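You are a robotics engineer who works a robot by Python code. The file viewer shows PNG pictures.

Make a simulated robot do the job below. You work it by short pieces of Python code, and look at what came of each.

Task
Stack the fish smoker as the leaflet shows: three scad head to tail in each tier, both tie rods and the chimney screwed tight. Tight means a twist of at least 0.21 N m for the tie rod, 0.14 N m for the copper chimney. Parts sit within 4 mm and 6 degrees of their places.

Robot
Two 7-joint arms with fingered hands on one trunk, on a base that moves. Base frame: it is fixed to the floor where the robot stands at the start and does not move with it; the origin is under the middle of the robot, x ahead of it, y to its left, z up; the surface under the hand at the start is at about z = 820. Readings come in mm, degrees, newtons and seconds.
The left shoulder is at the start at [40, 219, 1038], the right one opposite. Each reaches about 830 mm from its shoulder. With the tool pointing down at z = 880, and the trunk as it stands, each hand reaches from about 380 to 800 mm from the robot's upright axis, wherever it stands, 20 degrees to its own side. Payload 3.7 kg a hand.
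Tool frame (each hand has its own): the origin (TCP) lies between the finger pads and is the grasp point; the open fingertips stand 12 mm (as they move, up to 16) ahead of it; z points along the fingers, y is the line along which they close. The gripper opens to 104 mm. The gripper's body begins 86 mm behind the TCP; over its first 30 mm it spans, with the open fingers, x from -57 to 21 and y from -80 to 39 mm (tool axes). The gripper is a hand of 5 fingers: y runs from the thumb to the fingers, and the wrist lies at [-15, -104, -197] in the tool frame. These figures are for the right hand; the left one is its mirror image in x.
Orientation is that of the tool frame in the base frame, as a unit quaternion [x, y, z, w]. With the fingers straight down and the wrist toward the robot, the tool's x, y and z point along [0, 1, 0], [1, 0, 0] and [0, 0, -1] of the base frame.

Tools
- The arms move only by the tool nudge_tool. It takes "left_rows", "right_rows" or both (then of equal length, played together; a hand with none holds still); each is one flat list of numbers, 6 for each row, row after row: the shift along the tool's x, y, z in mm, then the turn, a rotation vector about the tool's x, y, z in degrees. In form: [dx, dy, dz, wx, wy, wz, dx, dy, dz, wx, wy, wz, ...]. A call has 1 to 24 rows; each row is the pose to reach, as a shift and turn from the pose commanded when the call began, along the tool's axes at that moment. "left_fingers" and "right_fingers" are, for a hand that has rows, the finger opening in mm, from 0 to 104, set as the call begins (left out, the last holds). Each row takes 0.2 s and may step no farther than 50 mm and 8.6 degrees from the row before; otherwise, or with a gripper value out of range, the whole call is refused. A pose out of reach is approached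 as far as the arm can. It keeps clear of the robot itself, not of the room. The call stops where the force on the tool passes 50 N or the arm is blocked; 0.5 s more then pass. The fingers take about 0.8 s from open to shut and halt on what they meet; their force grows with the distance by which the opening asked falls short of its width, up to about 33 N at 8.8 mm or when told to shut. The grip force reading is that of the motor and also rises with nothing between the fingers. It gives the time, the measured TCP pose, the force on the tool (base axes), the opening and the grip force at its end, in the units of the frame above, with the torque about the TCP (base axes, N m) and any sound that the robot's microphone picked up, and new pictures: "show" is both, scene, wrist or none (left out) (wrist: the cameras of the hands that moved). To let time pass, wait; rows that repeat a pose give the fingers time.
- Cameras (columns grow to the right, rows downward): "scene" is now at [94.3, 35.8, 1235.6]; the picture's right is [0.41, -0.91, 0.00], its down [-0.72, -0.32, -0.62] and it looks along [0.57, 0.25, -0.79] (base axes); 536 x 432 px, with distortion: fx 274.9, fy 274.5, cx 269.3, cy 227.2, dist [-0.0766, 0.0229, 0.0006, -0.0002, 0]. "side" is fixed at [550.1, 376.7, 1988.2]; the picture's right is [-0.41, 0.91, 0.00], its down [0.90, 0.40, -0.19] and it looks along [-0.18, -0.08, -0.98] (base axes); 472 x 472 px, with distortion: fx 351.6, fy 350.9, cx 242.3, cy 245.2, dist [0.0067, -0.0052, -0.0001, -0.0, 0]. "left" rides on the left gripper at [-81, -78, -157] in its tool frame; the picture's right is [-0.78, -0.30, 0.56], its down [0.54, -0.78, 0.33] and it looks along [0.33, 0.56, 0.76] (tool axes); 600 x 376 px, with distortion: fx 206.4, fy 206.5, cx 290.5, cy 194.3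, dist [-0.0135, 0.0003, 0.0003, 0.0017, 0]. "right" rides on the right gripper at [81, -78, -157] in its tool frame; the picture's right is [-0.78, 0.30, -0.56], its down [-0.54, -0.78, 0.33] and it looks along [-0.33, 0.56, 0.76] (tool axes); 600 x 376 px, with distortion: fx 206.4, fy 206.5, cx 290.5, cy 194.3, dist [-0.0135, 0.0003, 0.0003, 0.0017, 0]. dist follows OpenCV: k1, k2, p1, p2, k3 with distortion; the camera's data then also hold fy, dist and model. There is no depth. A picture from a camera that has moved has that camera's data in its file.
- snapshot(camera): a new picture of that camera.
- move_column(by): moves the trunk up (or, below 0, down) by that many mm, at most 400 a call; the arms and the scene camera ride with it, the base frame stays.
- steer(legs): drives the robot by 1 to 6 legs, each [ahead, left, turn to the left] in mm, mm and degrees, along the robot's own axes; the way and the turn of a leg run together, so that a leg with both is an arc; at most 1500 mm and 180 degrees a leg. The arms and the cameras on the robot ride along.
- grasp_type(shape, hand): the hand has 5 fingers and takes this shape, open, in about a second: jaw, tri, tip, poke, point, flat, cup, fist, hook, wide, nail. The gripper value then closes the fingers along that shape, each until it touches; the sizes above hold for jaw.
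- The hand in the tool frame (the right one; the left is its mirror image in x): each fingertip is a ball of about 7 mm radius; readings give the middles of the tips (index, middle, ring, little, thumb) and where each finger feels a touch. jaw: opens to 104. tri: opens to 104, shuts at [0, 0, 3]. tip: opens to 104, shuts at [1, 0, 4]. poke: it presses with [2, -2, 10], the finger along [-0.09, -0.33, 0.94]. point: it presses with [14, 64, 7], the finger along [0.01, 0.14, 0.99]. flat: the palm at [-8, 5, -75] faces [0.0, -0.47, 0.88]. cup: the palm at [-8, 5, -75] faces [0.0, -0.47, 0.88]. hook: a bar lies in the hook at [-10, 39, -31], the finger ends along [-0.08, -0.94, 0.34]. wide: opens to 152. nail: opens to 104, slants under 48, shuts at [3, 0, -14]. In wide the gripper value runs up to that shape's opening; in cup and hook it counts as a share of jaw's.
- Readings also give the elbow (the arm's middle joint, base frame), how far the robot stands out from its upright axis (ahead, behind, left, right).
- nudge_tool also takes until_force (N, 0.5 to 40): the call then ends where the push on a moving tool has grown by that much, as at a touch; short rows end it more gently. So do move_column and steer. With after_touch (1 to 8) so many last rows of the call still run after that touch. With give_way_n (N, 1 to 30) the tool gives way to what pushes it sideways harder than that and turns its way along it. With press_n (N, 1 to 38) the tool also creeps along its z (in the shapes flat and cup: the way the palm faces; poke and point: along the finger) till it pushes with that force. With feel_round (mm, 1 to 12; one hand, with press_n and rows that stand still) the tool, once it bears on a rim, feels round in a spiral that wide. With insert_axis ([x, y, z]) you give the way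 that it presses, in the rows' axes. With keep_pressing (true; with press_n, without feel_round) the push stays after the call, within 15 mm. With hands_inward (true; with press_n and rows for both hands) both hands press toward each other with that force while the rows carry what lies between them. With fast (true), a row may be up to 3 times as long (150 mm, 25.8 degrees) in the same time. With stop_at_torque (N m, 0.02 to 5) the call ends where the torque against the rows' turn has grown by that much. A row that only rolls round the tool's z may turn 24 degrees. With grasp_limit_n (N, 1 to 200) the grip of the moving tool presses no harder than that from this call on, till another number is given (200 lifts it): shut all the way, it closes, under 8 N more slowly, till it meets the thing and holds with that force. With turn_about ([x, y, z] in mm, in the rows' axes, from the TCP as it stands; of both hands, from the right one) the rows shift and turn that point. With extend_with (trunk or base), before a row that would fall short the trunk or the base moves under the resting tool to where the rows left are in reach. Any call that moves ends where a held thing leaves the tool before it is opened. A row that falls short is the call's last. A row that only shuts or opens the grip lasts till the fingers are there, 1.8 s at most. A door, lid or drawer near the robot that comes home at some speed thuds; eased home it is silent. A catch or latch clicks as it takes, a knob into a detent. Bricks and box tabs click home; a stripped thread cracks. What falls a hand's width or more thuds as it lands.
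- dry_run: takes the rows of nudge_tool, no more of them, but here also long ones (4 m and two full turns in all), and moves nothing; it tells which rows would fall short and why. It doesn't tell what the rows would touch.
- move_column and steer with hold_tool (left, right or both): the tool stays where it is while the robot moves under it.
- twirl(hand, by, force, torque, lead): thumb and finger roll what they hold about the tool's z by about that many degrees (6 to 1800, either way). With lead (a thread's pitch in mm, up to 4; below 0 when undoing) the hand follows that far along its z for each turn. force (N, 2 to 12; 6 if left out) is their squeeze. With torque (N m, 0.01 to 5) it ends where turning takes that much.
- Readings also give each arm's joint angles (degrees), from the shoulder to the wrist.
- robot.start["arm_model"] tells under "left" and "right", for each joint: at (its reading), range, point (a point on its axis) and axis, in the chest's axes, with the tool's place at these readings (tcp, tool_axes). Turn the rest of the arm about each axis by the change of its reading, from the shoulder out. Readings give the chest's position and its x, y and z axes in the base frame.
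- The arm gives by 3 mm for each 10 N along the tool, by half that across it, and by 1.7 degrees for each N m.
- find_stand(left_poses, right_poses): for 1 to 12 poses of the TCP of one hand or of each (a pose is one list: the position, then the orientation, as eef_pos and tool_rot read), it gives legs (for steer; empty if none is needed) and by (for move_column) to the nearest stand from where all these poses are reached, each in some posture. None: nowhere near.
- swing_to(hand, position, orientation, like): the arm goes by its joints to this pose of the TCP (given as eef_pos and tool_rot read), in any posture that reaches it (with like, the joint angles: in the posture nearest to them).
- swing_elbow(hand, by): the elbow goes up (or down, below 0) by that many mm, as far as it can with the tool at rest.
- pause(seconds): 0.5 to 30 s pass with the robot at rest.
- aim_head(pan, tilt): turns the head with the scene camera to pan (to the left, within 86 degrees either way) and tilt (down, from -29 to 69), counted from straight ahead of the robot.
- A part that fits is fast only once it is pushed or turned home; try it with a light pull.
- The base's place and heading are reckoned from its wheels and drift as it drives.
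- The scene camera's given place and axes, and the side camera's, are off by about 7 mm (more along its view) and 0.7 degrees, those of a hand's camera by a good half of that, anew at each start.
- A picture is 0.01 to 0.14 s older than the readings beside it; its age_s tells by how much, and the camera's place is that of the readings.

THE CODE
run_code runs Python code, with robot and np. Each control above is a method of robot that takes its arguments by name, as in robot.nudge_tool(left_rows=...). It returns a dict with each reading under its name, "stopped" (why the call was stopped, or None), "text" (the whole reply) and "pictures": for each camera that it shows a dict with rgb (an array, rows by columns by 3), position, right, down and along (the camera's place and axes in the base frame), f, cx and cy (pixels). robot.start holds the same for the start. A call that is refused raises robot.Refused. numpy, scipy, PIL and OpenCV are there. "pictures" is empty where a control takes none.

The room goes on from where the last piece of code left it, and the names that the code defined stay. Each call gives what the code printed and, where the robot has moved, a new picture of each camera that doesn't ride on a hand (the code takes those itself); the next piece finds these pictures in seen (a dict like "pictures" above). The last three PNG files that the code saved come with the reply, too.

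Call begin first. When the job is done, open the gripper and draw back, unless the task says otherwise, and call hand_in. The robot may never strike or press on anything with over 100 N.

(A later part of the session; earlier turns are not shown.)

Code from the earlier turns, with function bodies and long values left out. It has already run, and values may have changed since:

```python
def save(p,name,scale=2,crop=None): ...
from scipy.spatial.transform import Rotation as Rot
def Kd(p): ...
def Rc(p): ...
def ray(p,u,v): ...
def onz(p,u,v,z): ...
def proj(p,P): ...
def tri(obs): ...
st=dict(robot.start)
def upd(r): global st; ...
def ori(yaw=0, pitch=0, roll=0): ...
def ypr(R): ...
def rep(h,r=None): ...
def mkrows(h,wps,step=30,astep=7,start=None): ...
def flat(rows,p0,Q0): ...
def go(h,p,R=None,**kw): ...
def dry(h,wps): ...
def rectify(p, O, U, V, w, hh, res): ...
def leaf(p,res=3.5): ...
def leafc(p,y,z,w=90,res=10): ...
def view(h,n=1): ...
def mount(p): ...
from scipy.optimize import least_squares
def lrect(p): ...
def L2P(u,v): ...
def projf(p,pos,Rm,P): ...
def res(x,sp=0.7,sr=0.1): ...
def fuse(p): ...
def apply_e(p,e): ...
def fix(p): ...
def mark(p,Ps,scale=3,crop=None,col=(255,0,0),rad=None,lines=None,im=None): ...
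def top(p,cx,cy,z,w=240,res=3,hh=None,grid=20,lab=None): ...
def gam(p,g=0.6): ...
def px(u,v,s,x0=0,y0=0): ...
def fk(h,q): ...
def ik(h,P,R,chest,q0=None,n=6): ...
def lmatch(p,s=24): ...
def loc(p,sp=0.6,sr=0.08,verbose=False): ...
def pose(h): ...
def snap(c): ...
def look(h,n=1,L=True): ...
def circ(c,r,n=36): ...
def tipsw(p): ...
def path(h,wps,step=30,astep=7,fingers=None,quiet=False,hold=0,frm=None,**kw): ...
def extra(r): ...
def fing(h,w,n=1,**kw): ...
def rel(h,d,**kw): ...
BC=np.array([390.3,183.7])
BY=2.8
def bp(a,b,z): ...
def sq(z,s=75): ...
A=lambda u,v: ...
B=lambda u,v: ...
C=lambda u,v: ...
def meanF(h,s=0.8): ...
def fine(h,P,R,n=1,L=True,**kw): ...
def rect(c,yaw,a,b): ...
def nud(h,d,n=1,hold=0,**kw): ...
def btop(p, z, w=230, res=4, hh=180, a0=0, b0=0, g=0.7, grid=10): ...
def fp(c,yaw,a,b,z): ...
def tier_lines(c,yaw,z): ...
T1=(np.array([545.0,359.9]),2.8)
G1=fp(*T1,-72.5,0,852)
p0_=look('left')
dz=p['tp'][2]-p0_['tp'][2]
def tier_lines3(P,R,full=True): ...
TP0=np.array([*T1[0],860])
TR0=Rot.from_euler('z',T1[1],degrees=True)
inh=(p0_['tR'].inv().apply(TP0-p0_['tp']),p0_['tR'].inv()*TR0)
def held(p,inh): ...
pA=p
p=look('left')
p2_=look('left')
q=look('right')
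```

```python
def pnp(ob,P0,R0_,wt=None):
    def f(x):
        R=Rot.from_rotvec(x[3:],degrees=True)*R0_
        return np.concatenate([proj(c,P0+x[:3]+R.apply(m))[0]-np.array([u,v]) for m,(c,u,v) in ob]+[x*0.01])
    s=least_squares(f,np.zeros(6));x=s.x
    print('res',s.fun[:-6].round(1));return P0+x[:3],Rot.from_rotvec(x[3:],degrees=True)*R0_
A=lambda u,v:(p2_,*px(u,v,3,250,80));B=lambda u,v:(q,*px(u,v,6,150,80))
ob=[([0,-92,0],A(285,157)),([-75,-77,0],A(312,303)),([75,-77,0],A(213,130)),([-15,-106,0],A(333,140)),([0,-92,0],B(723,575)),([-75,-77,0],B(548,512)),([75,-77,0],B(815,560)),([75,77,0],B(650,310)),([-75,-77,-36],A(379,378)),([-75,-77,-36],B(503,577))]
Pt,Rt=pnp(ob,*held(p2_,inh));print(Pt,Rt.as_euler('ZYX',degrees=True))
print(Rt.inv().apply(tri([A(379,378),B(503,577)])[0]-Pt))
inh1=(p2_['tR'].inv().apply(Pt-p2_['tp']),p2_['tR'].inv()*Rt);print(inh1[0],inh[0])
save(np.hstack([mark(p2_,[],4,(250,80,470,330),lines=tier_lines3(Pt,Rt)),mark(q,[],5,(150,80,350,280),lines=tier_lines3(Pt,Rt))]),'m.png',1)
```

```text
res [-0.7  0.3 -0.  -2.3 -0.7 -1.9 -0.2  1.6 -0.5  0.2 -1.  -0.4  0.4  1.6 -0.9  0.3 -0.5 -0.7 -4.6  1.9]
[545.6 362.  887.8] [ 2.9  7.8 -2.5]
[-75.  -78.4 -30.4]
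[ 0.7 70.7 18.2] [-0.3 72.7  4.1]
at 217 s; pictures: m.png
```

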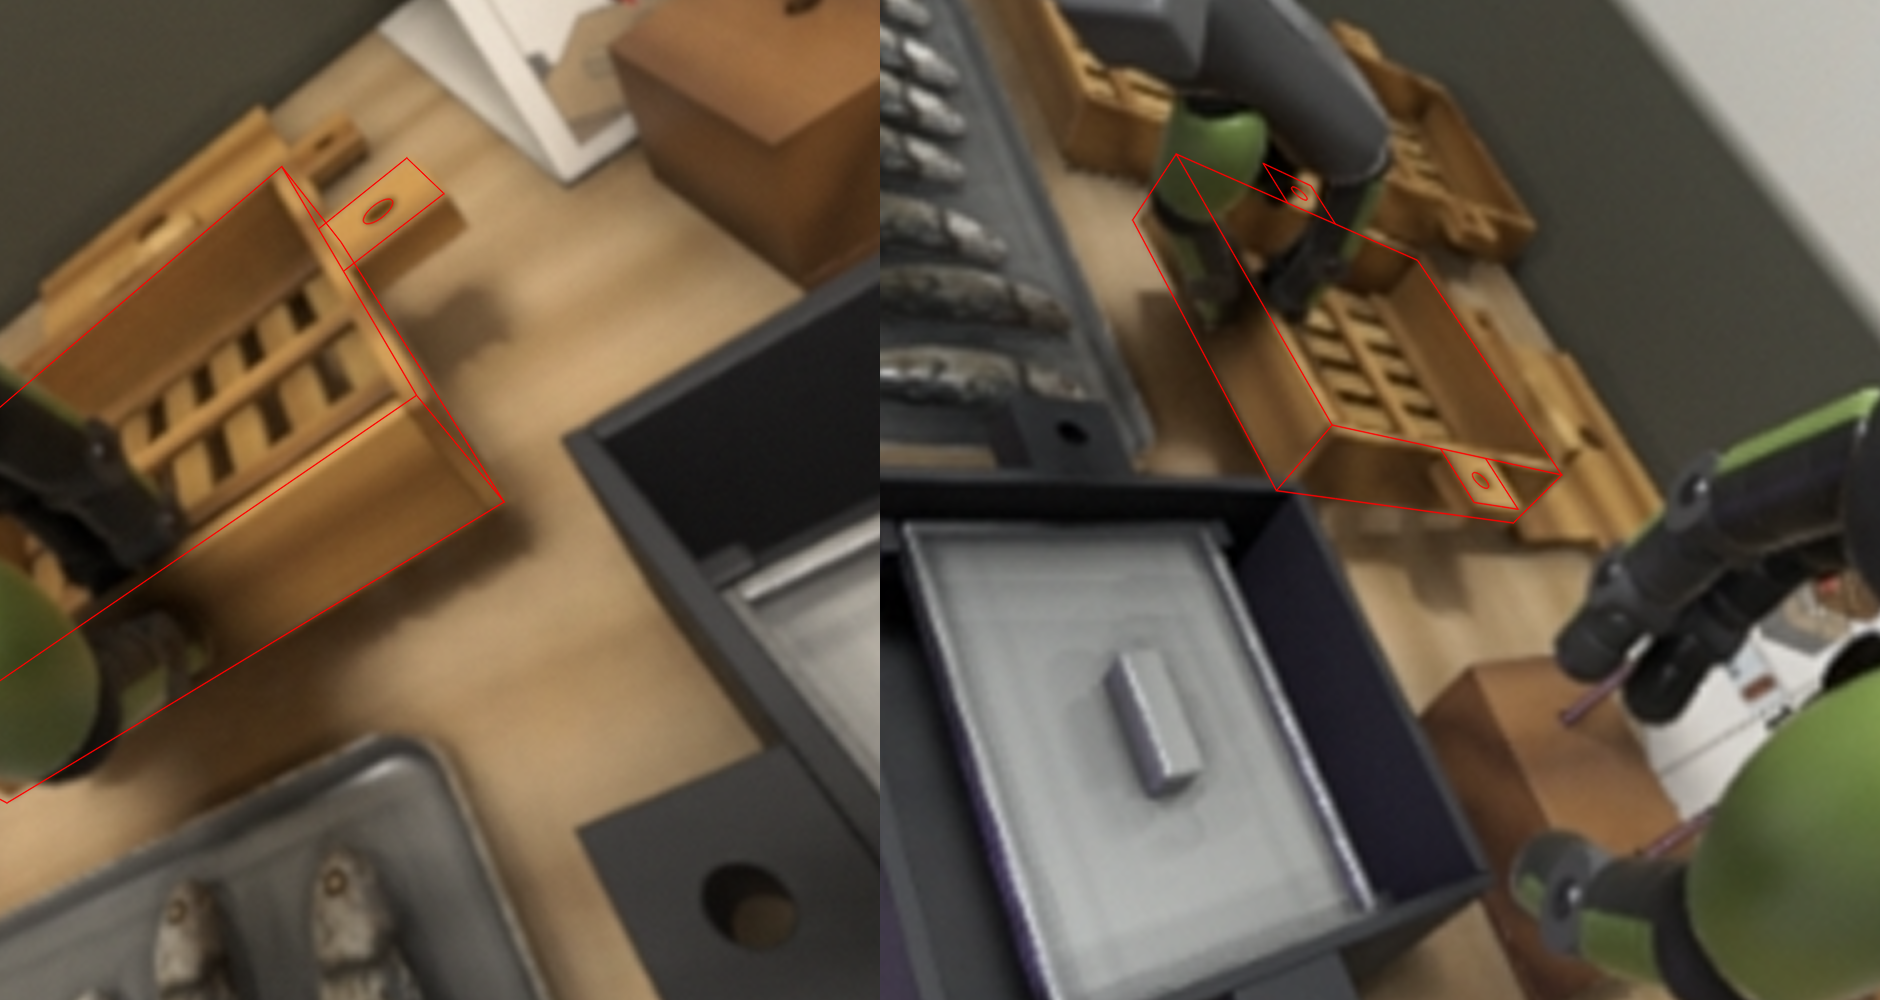

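```python
path('right',[([420,-20,1000],ori(60,30)),([420,-10,945],ori(65,45))],hold=1);print(st['right_joint angles'],st['right_elbow'])
path('left',[([470,357,920],ori(2.8,23)),([465,357,965],ori(2.8,23))],step=10,astep=2)
path('left',[([335,330,965],ori(2.8,23)),(bp(-72.5,0,965),ori(2.8,23))],step=14,hold=2);print(st['left_joint angles'],st['left_elbow'])
p=look('left');q=look('right');print(p['tp'],held(p,inh1)[0],held(p,inh1)[1].as_euler('ZYX',degrees=True))
save(mark(p,[],3,lines=tier_lines3(*held(p,inh1))),'m.png',1)
save(mark(gam(q,.8),[],4,(0,0,400,376),lines=tier_lines3(*held(p,inh1))),'m2.png',1)
```

```text
right t 219.2 pos [421.7  -9.2 945.4] ypr [65.3 44.4  0.1] F [-0.5, 0.0, 0.1] T [0.04, 0.01, -0.01] w 28.0 gf 0.1 stop None
   > left_touch: [[-9.3, 3.0, 1.3], [9.4, 2.9, 1.7], -, -, [0.0, -2.9, 4.4]]
[35.6, 77.0, -46.6, 104.2, 162.4, -41.2, -91.2] [70.6, -309.7, 1058.4]
left t 221.6 pos [463.9 354.8 964.8] ypr [ 2.8 23.1  0.3] F [0.4, -0.6, -2.1] T [-0.02, 0.11, -0.02] w 0.0 gf 32.7 stop None
   > left_touch: [[-9.0, 3.0, 1.6], [9.1, 2.6, 2.1], -, -, [0.1, -3.2, 4.1]]
left t 223.1 pos [394.7 341.5 964.2] ypr [ 2.7 23.2  0.1] F [-0.2, -0.6, -1.2] T [0.0, 0.09, 0.03] w 0.0 gf 33.2 stop None
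   > left_touch: [[-8.8, 3.2, 2.2], [8.5, 2.3, 1.1], -, -, [-0.6, -2.9, 3.9]]
   > left hand out of reach, approached as far as the arm can: row 6 (row 6: joint 4 at its end (1 is at the shoulder); short by 8.0 mm and 0.0 degrees)
[77.1, 42.2, -80.4, 143.9, 23.8, -105.6, 89.2] [254.2, 632.8, 1067.5]
[394.8 341.  964.5] [466.9 345.2 975.5] [ 3.   0.6 -2. ]
at 224 s; pictures: scene, side, m.png, m2.png
```

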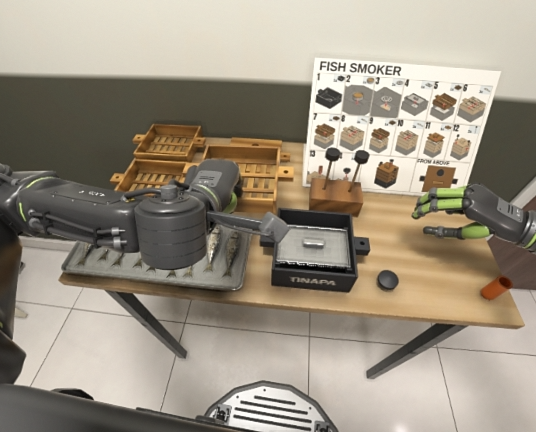

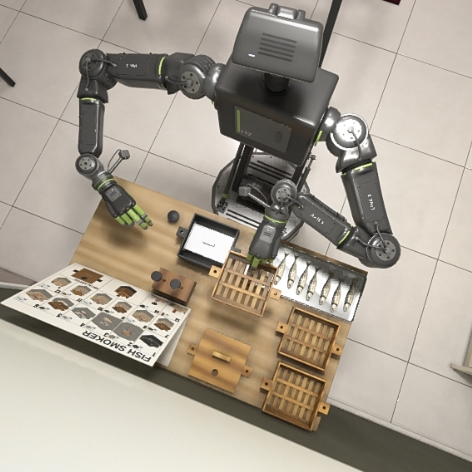

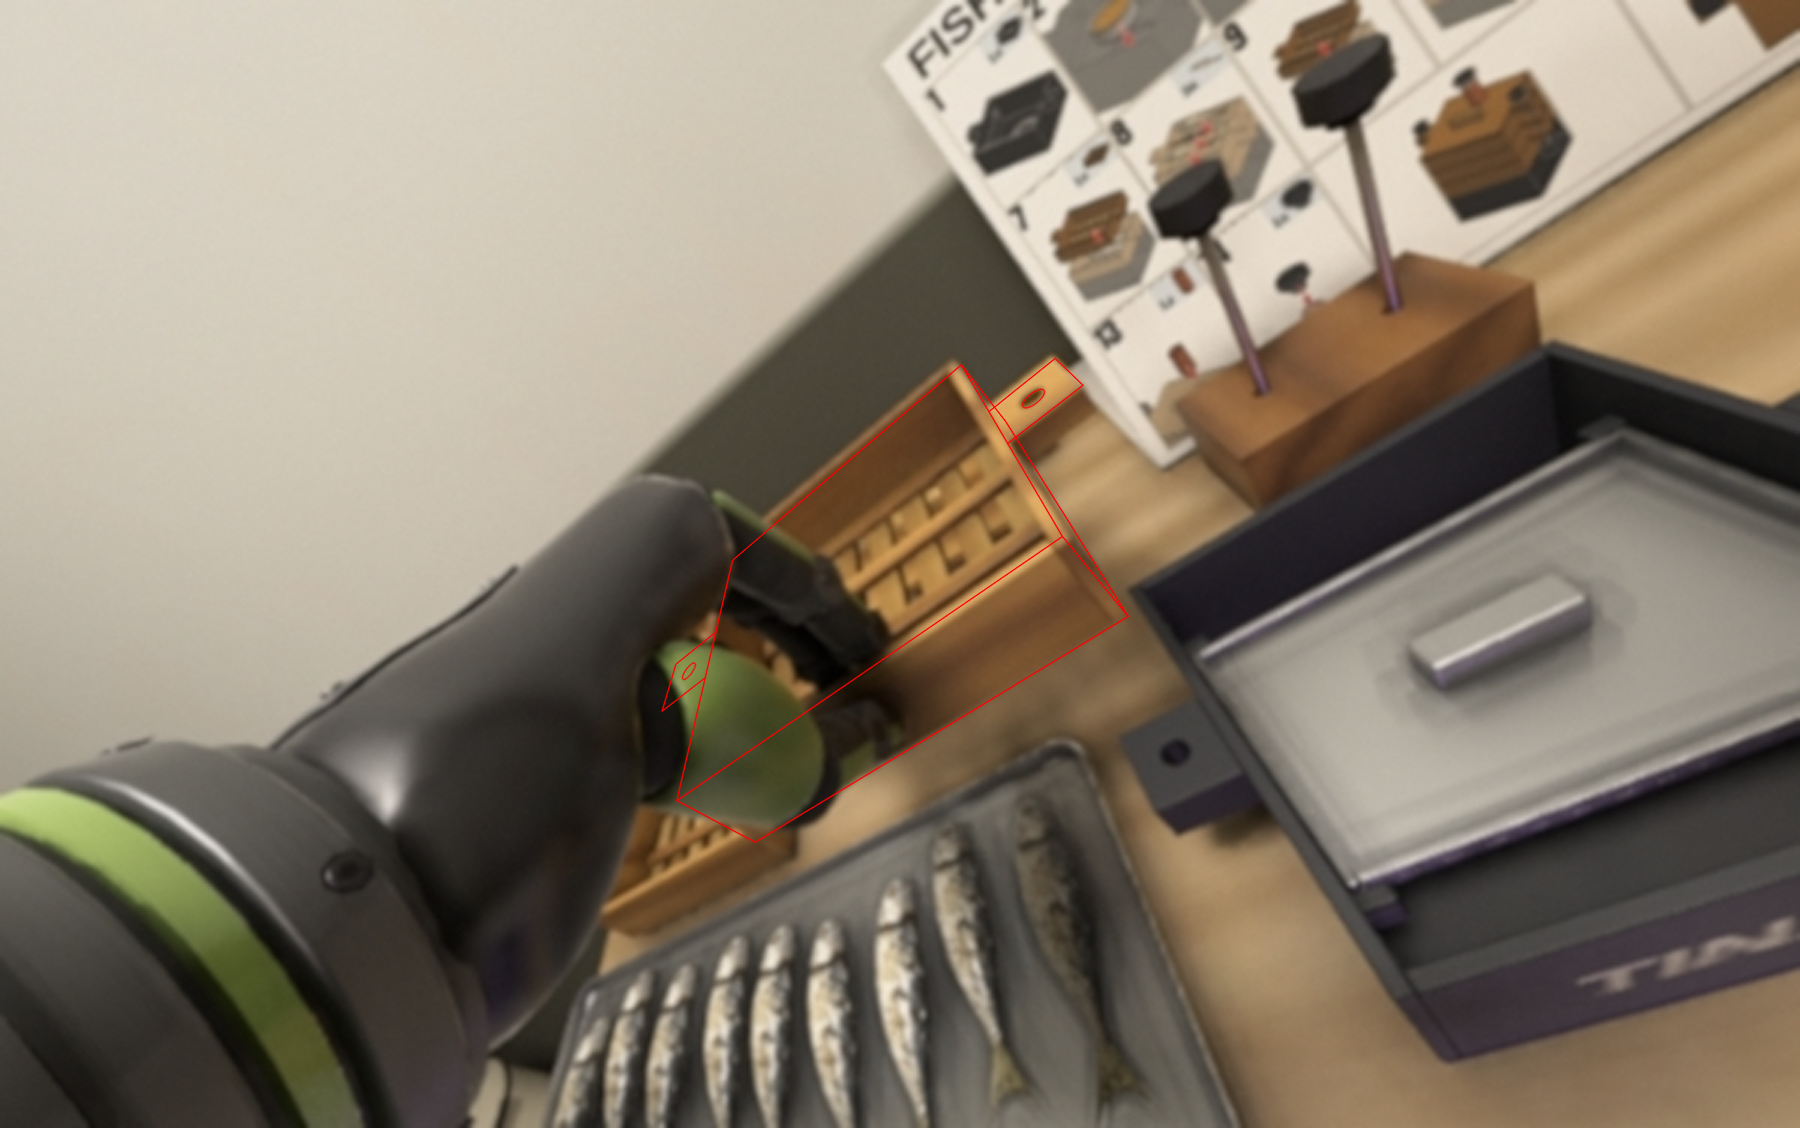

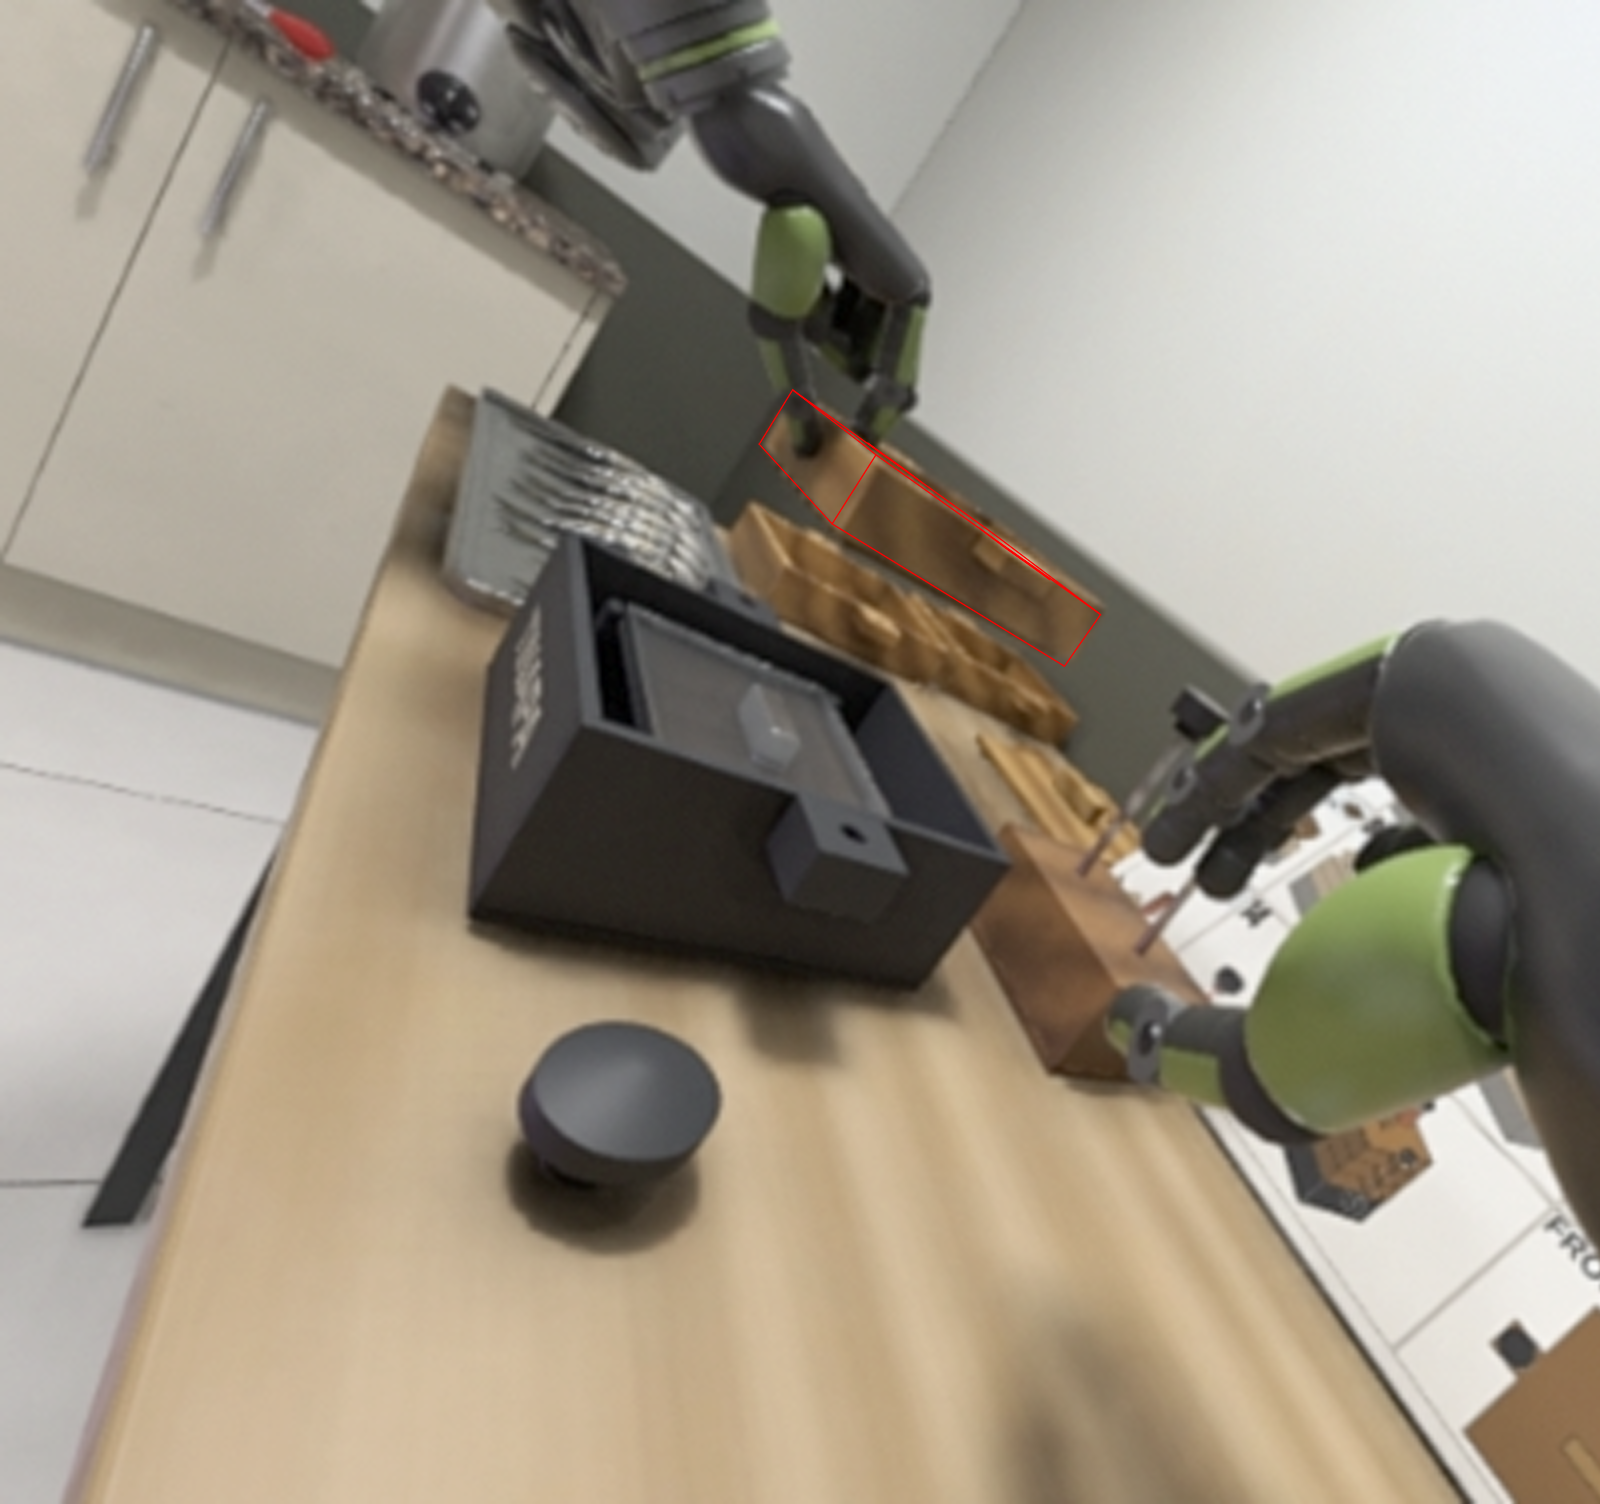

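```python
Rh=ori(2.8,22.5)
wp=[([385,305,965],Rh),([355,255,965],Rh),(bp(-72.5,0,965),Rh)]
r=dry('left',wp+[(bp(-72.5,0,912),Rh)])
if r['text'].startswith('every row'):
    path('left',wp,step=12,hold=2);print(st['left_joint angles'],st['left_elbow'])
    p=look('left');q=look('right');print(p['tp'],held(p,inh1)[0],held(p,inh1)[1].as_euler('ZYX',degrees=True))
    save(mark(p,[],3,lines=tier_lines3(*held(p,inh1))),'m.png',1)
    save(mark(gam(q,.8),[],6,(80,50,360,280)),'m2.png',1)
```

```text
every row is in reach
left fingertips at the last pose, as now bent (base frame): [[326.0, 167.0, 912.0], [324.0, 184.0, 912.0], [288.0, 199.0, 972.0], [284.0, 211.0, 976.0], [312.0, 175.0, 909.0]]
left t 227.8 pos [319.3 179.3 964.4] ypr [ 2.7 22.2 -0. ] F [-0.3, -0.5, -0.4] T [-0.01, 0.08, 0.02] w 0.0 gf 32.9 stop None
   > left_mean force: [-0.12, -0.22, -1.62]
   > left_touch: [[-9.5, 3.2, 1.5], [9.0, 2.8, 1.5], -, -, [-0.2, -3.9, 3.2]]
   > right_mean force: [-0.13, -0.06, -0.08]
[104.9, -1.4, -99.4, 132.4, 52.2, -115.2, 131.4] [318.5, 403.9, 1196.1]
[318.3 180.2 965. ] [390.5 184.4 974.8] [ 3.   1.5 -2.3]
at 229 s; pictures: scene, side, m.png, m2.png
```

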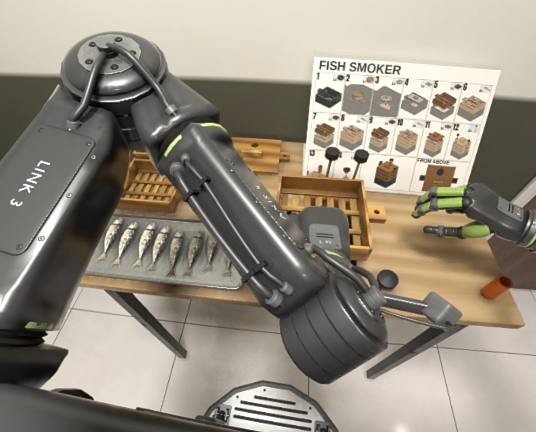

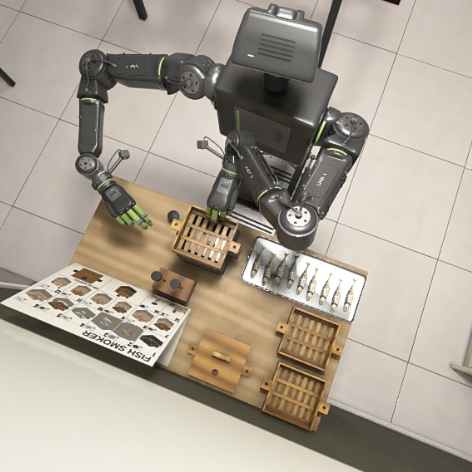

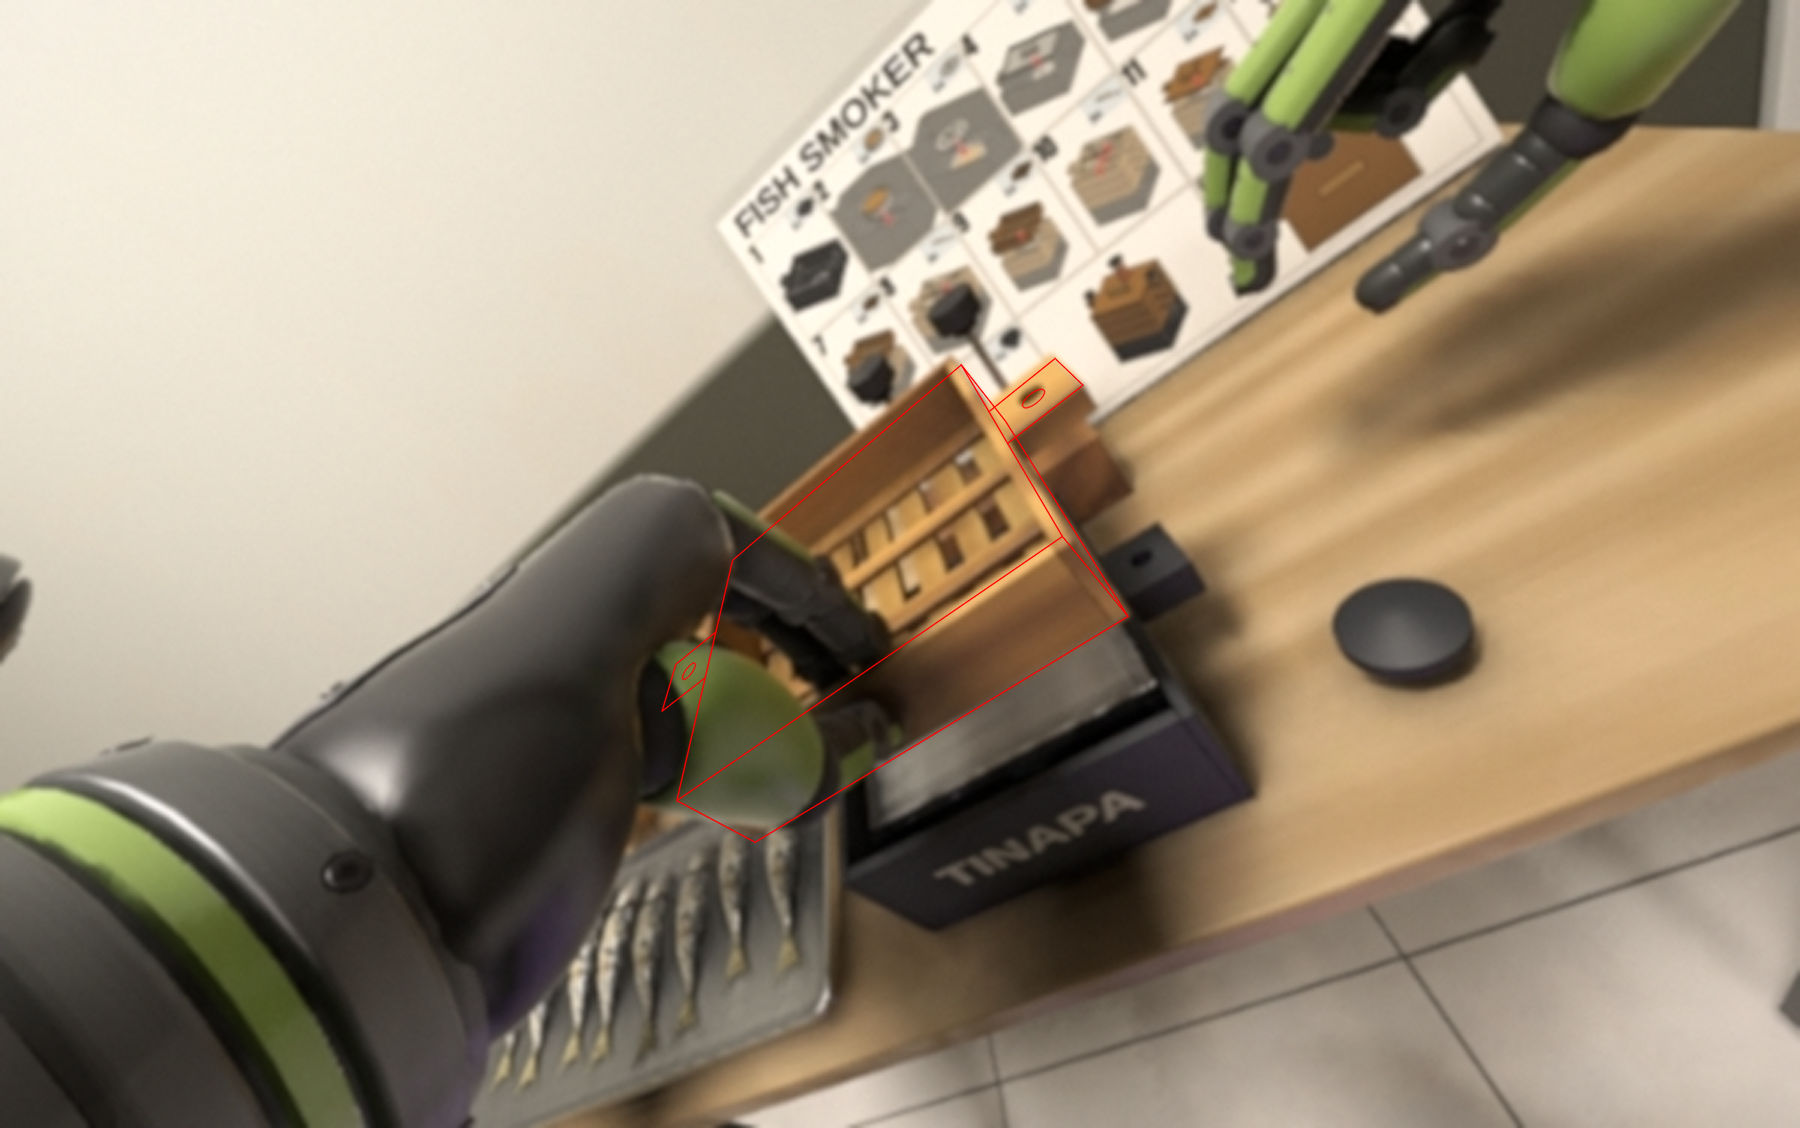

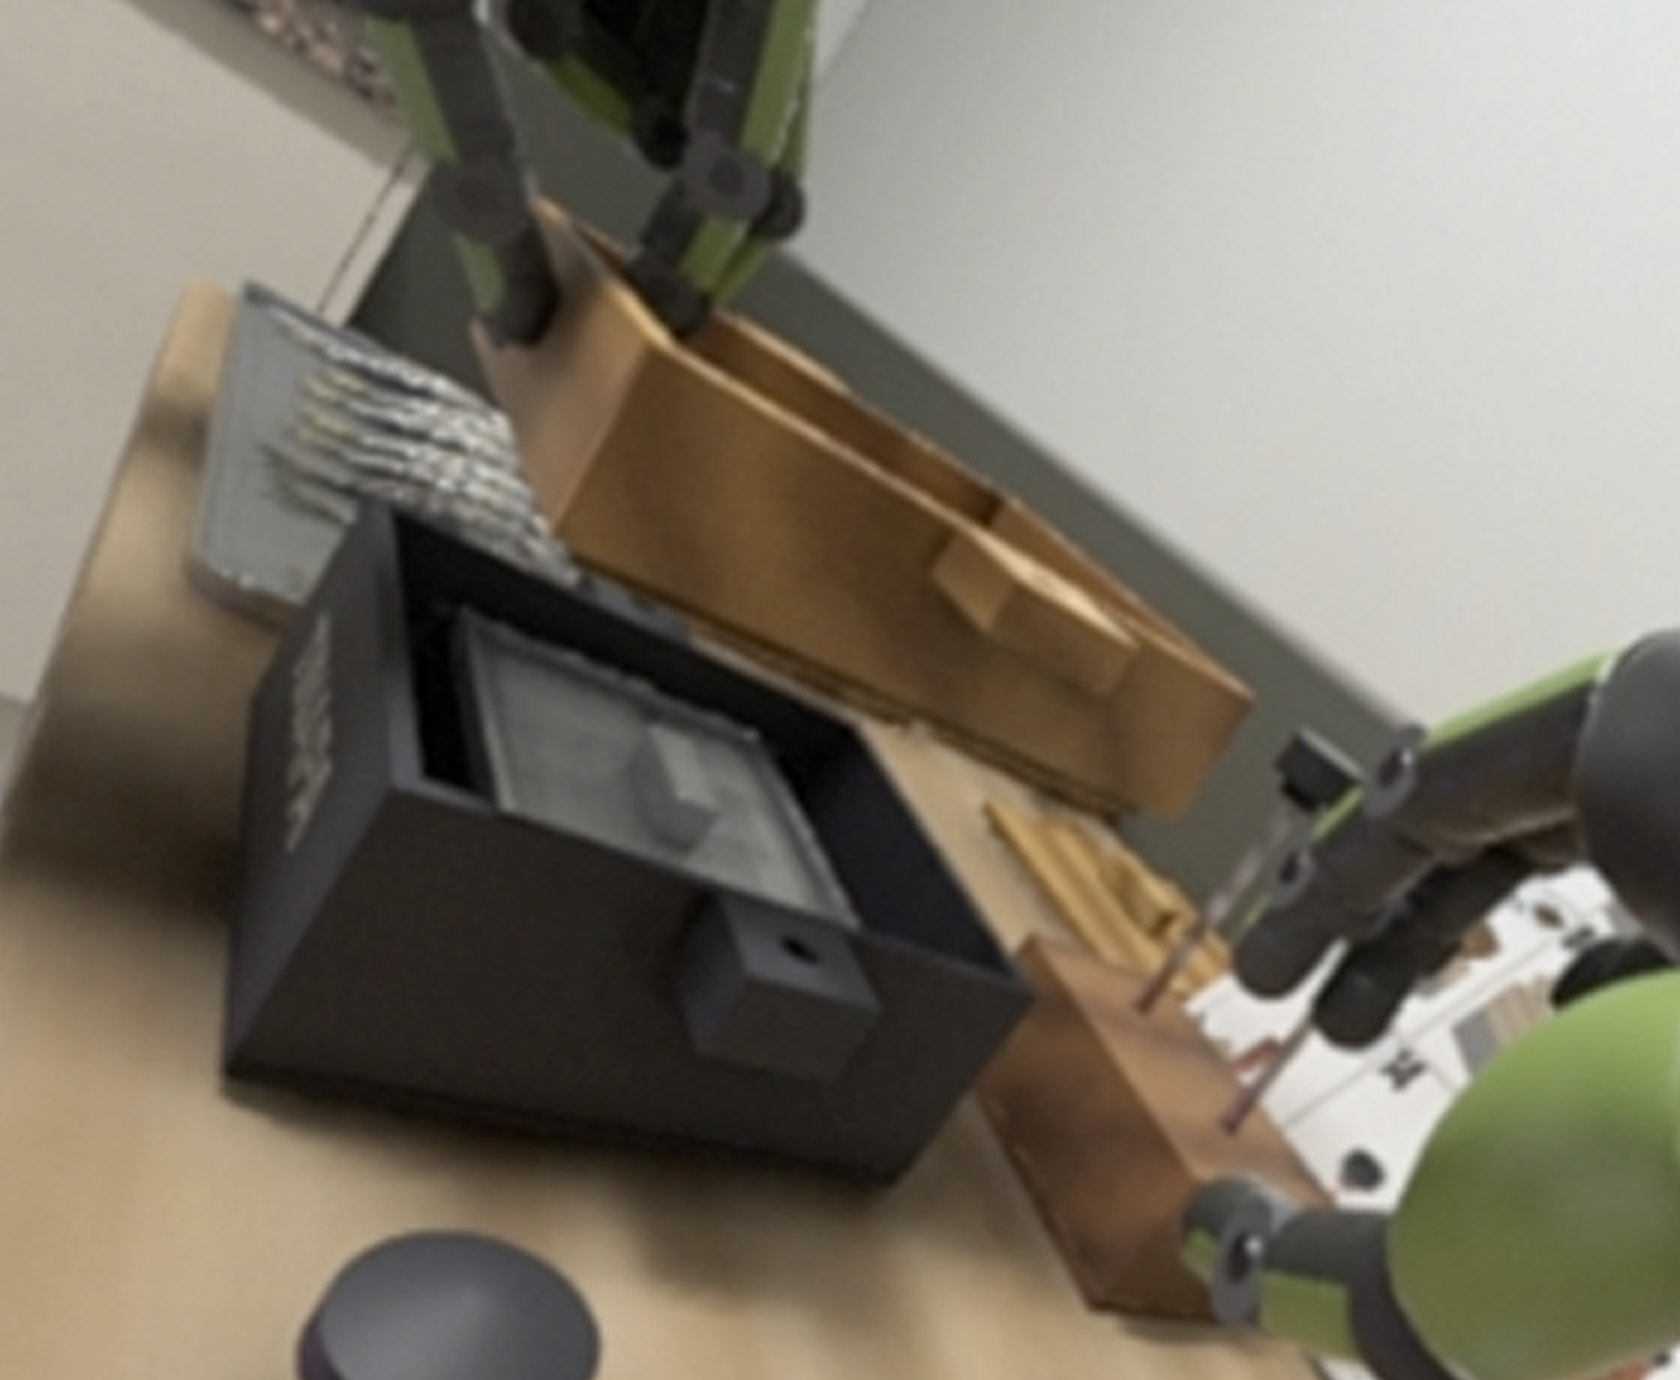

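```python
def pnpH(ob,P0,R0_,H=34):
    def f(x):
        R=Rot.from_rotvec(x[3:6],degrees=True)*R0_
        return np.concatenate([proj(c,P0+x[:3]+R.apply(np.array(m,float)*[1,1,H+x[6]]))[0]-np.array([u,v]) for m,(c,u,v) in ob]+[x*0.01])
    s=least_squares(f,np.zeros(7));x=s.x
    print('res',s.fun[:-7].round(1),'H',H+x[6]);return P0+x[:3],Rot.from_rotvec(x[3:6],degrees=True)*R0_
def inbox(P,R):
    Rb=Rot.from_euler('z',BY,degrees=True);d=Rb.inv().apply(P-np.array([*BC,0]));return d,(Rb.inv()*R).as_euler('ZYX',degrees=True)
A=lambda u,v:(p,*px(u,v,3));B=lambda u,v:(q,*px(u,v,6,80,50))
ob=[([0,-92,0],A(1031,396)),([-75,-77,-1],A(1129,617)),([75,-77,0],A(955,360)),([-75,-77,0],B(652,345)),([-75,-77,-1],B(552,528)),([75,-77,0],B(1254,697)),([75,-77,-1],B(1178,821)),([-75,77,0],B(536,200)),([-75,77,-1],B(471,326)),([75,77,0],B(1008,497))]
Pt,Rt=pnpH(ob,*held(p,inh1));print(inbox(Pt,Rt))
A2=lambda u,v:(p,*px(u,v,3))
ob=[([-75,-77,0],B(392,790)),([75,-77,0],B(1032,990)),([-75,77,0],B(372,500)),([-75,-77,-1],B(222,1078)),([0,-92,0],B(797,946)),([0,-92,0],A(1141,558)),([-75,-77,-1],A(1255,796)),([-75,77,-1],A(933,931)),([-75,77,0],A(843,882))]
print(inbox(*pnpH(ob,np.array([*BC,889]),Rot.from_euler('z',BY,degrees=True),68)))
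inh1=(p['tR'].inv().apply(Pt-p['tp']),p['tR'].inv()*Rt);print(inh1[0],q.get('e'),p.get('e'))
def tier_lines3(P,R,full=True,H=33.5):
    f=lambda a,b,z=0:P+R.apply([a,b,z])
    cc=lambda b:P+R.apply(circ([0,b,0],4.3))
    L=[[f(75,77),f(75,-77),f(-75,-77),f(-75,77),f(75,77)],cc(92),cc(-92),[f(15,77),f(15,106),f(-15,106),f(-15,77)],[f(15,-77),f(15,-106),f(-15,-106),f(-15,-77)]]
    if full: L+=[[f(-75,77),f(-75,77,-H),f(-75,-77,-H),f(-75,-77)],[f(-75,-77,-H),f(75,-77,-H),f(75,-77)]]
    return L
RB=Rot.from_euler('z',BY,degrees=True)
boxl=tier_lines3(np.array([*BC,889]),RB,True,68)
save(mark(gam(q,.8),[],6,(80,50,360,280),lines=tier_lines3(Pt,Rt)+boxl),'m2.png',1)
```

```text
res [ 0.3 -0.2 -1.6 -0.3 -0.3 -2.2 -0.1  0.1 -0.4  0.7 -0.1  1.3 -0.6 -0.2 -0.9 -0.4 -0.9 -0.5  0.1  0.9] H 34.721504161163615
(array([  0.8,   0.5, 978.1]), array([ 0.1, -2.1, -0.8]))
res [-0.7 -0.8  1.6  1.2 -1.   0.3 -0.7  0.3  0.2  1.  -0.8 -0.4 -0.6 -0.8 -0.1 -0.1 -0.9  0.4] H 65.67055621394552
(array([  2.1,   0.5, 888. ]), array([-0.5, -0.4, -0.9]))
[ 0.5 72.5 15.4] [ 0.2  0.3  0.1 -0.  -0.   0. ] [-0.1  0.5 -0.1 -0.   0.   0.1]
at 229 s; pictures: m2.png
```

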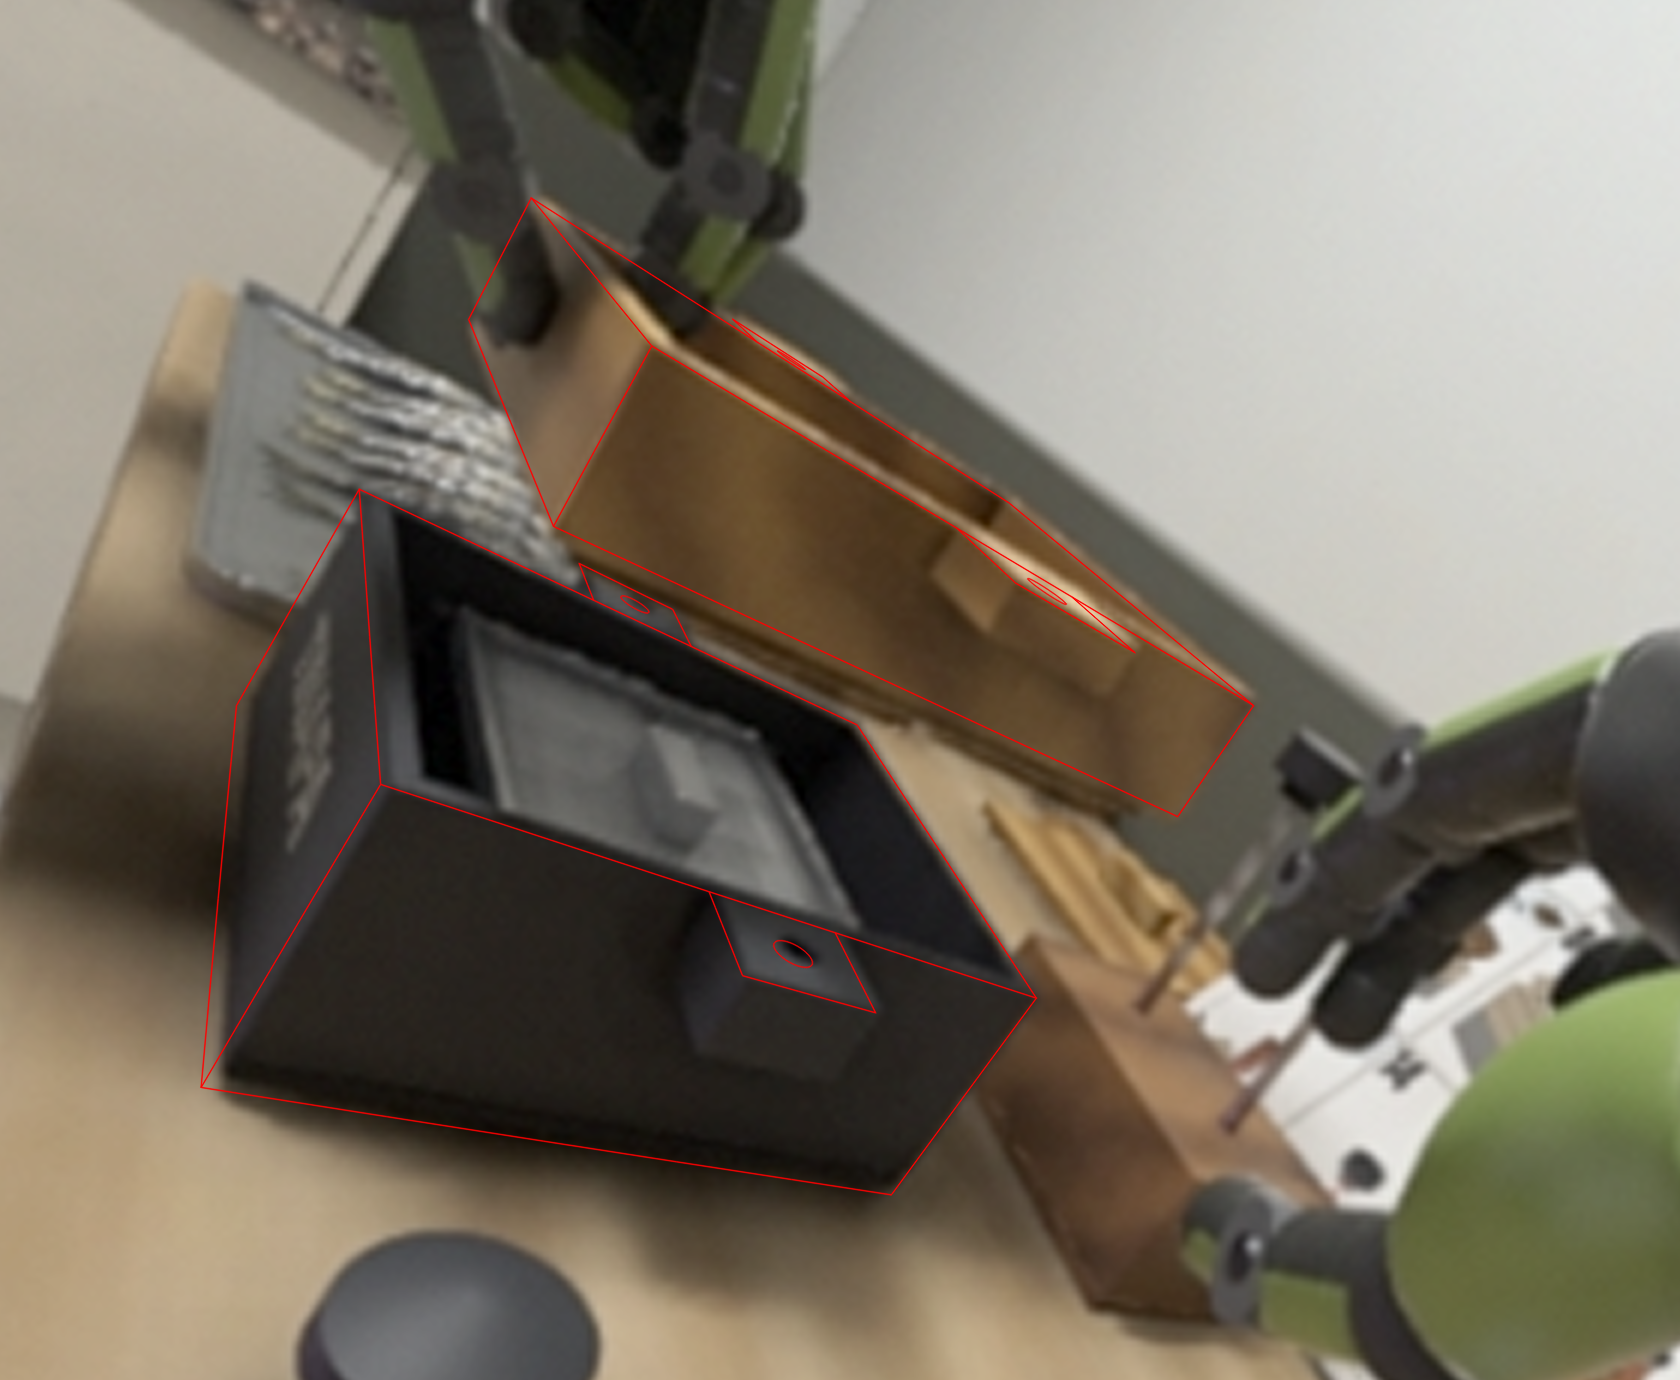

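```python
def tool_for(P,R,inh):
    Rt_=R*inh[1].inv();return P-Rt_.apply(inh[0]),Rt_
Pg,Rg=tool_for(bp(0.3,0.2,932.5),RB*Rot.from_euler('y',0.3,degrees=True)*Rot.from_euler('x',-0.3,degrees=True),inh1);print(Pg,ypr(Rg))
go('left',Pg,Rg,frm=p,step=6,astep=1,until_force=3)
p=look('left');q=look('right');print(inbox(*held(p,inh1)))
save(mark(gam(q,.8),[],6,(80,90,330,280)),'m2.png',1)
save(mark(gam(p,.8),[],7,(260,100,440,330)),'m.png',1)
```

```text
[317.2 180.  922.5] [ 2.8 19.7  0.5]
left t 231.6 pos [317.  180.2 924.9] ypr [ 2.9 20.   0.3] F [0.0, -0.6, -1.6] T [0.03, 0.11, -0.01] w 0.0 gf 33.2 stop None
   > left_touch: [[-8.2, 1.5, 2.4], [9.9, 2.7, 2.3], -, -, [0.5, -2.4, 3.8]]
(array([ -0.2,   1.1, 934.9]), array([ 0.2,  0. , -0.5]))
at 233 s; pictures: scene, side, m2.png, m.png
```

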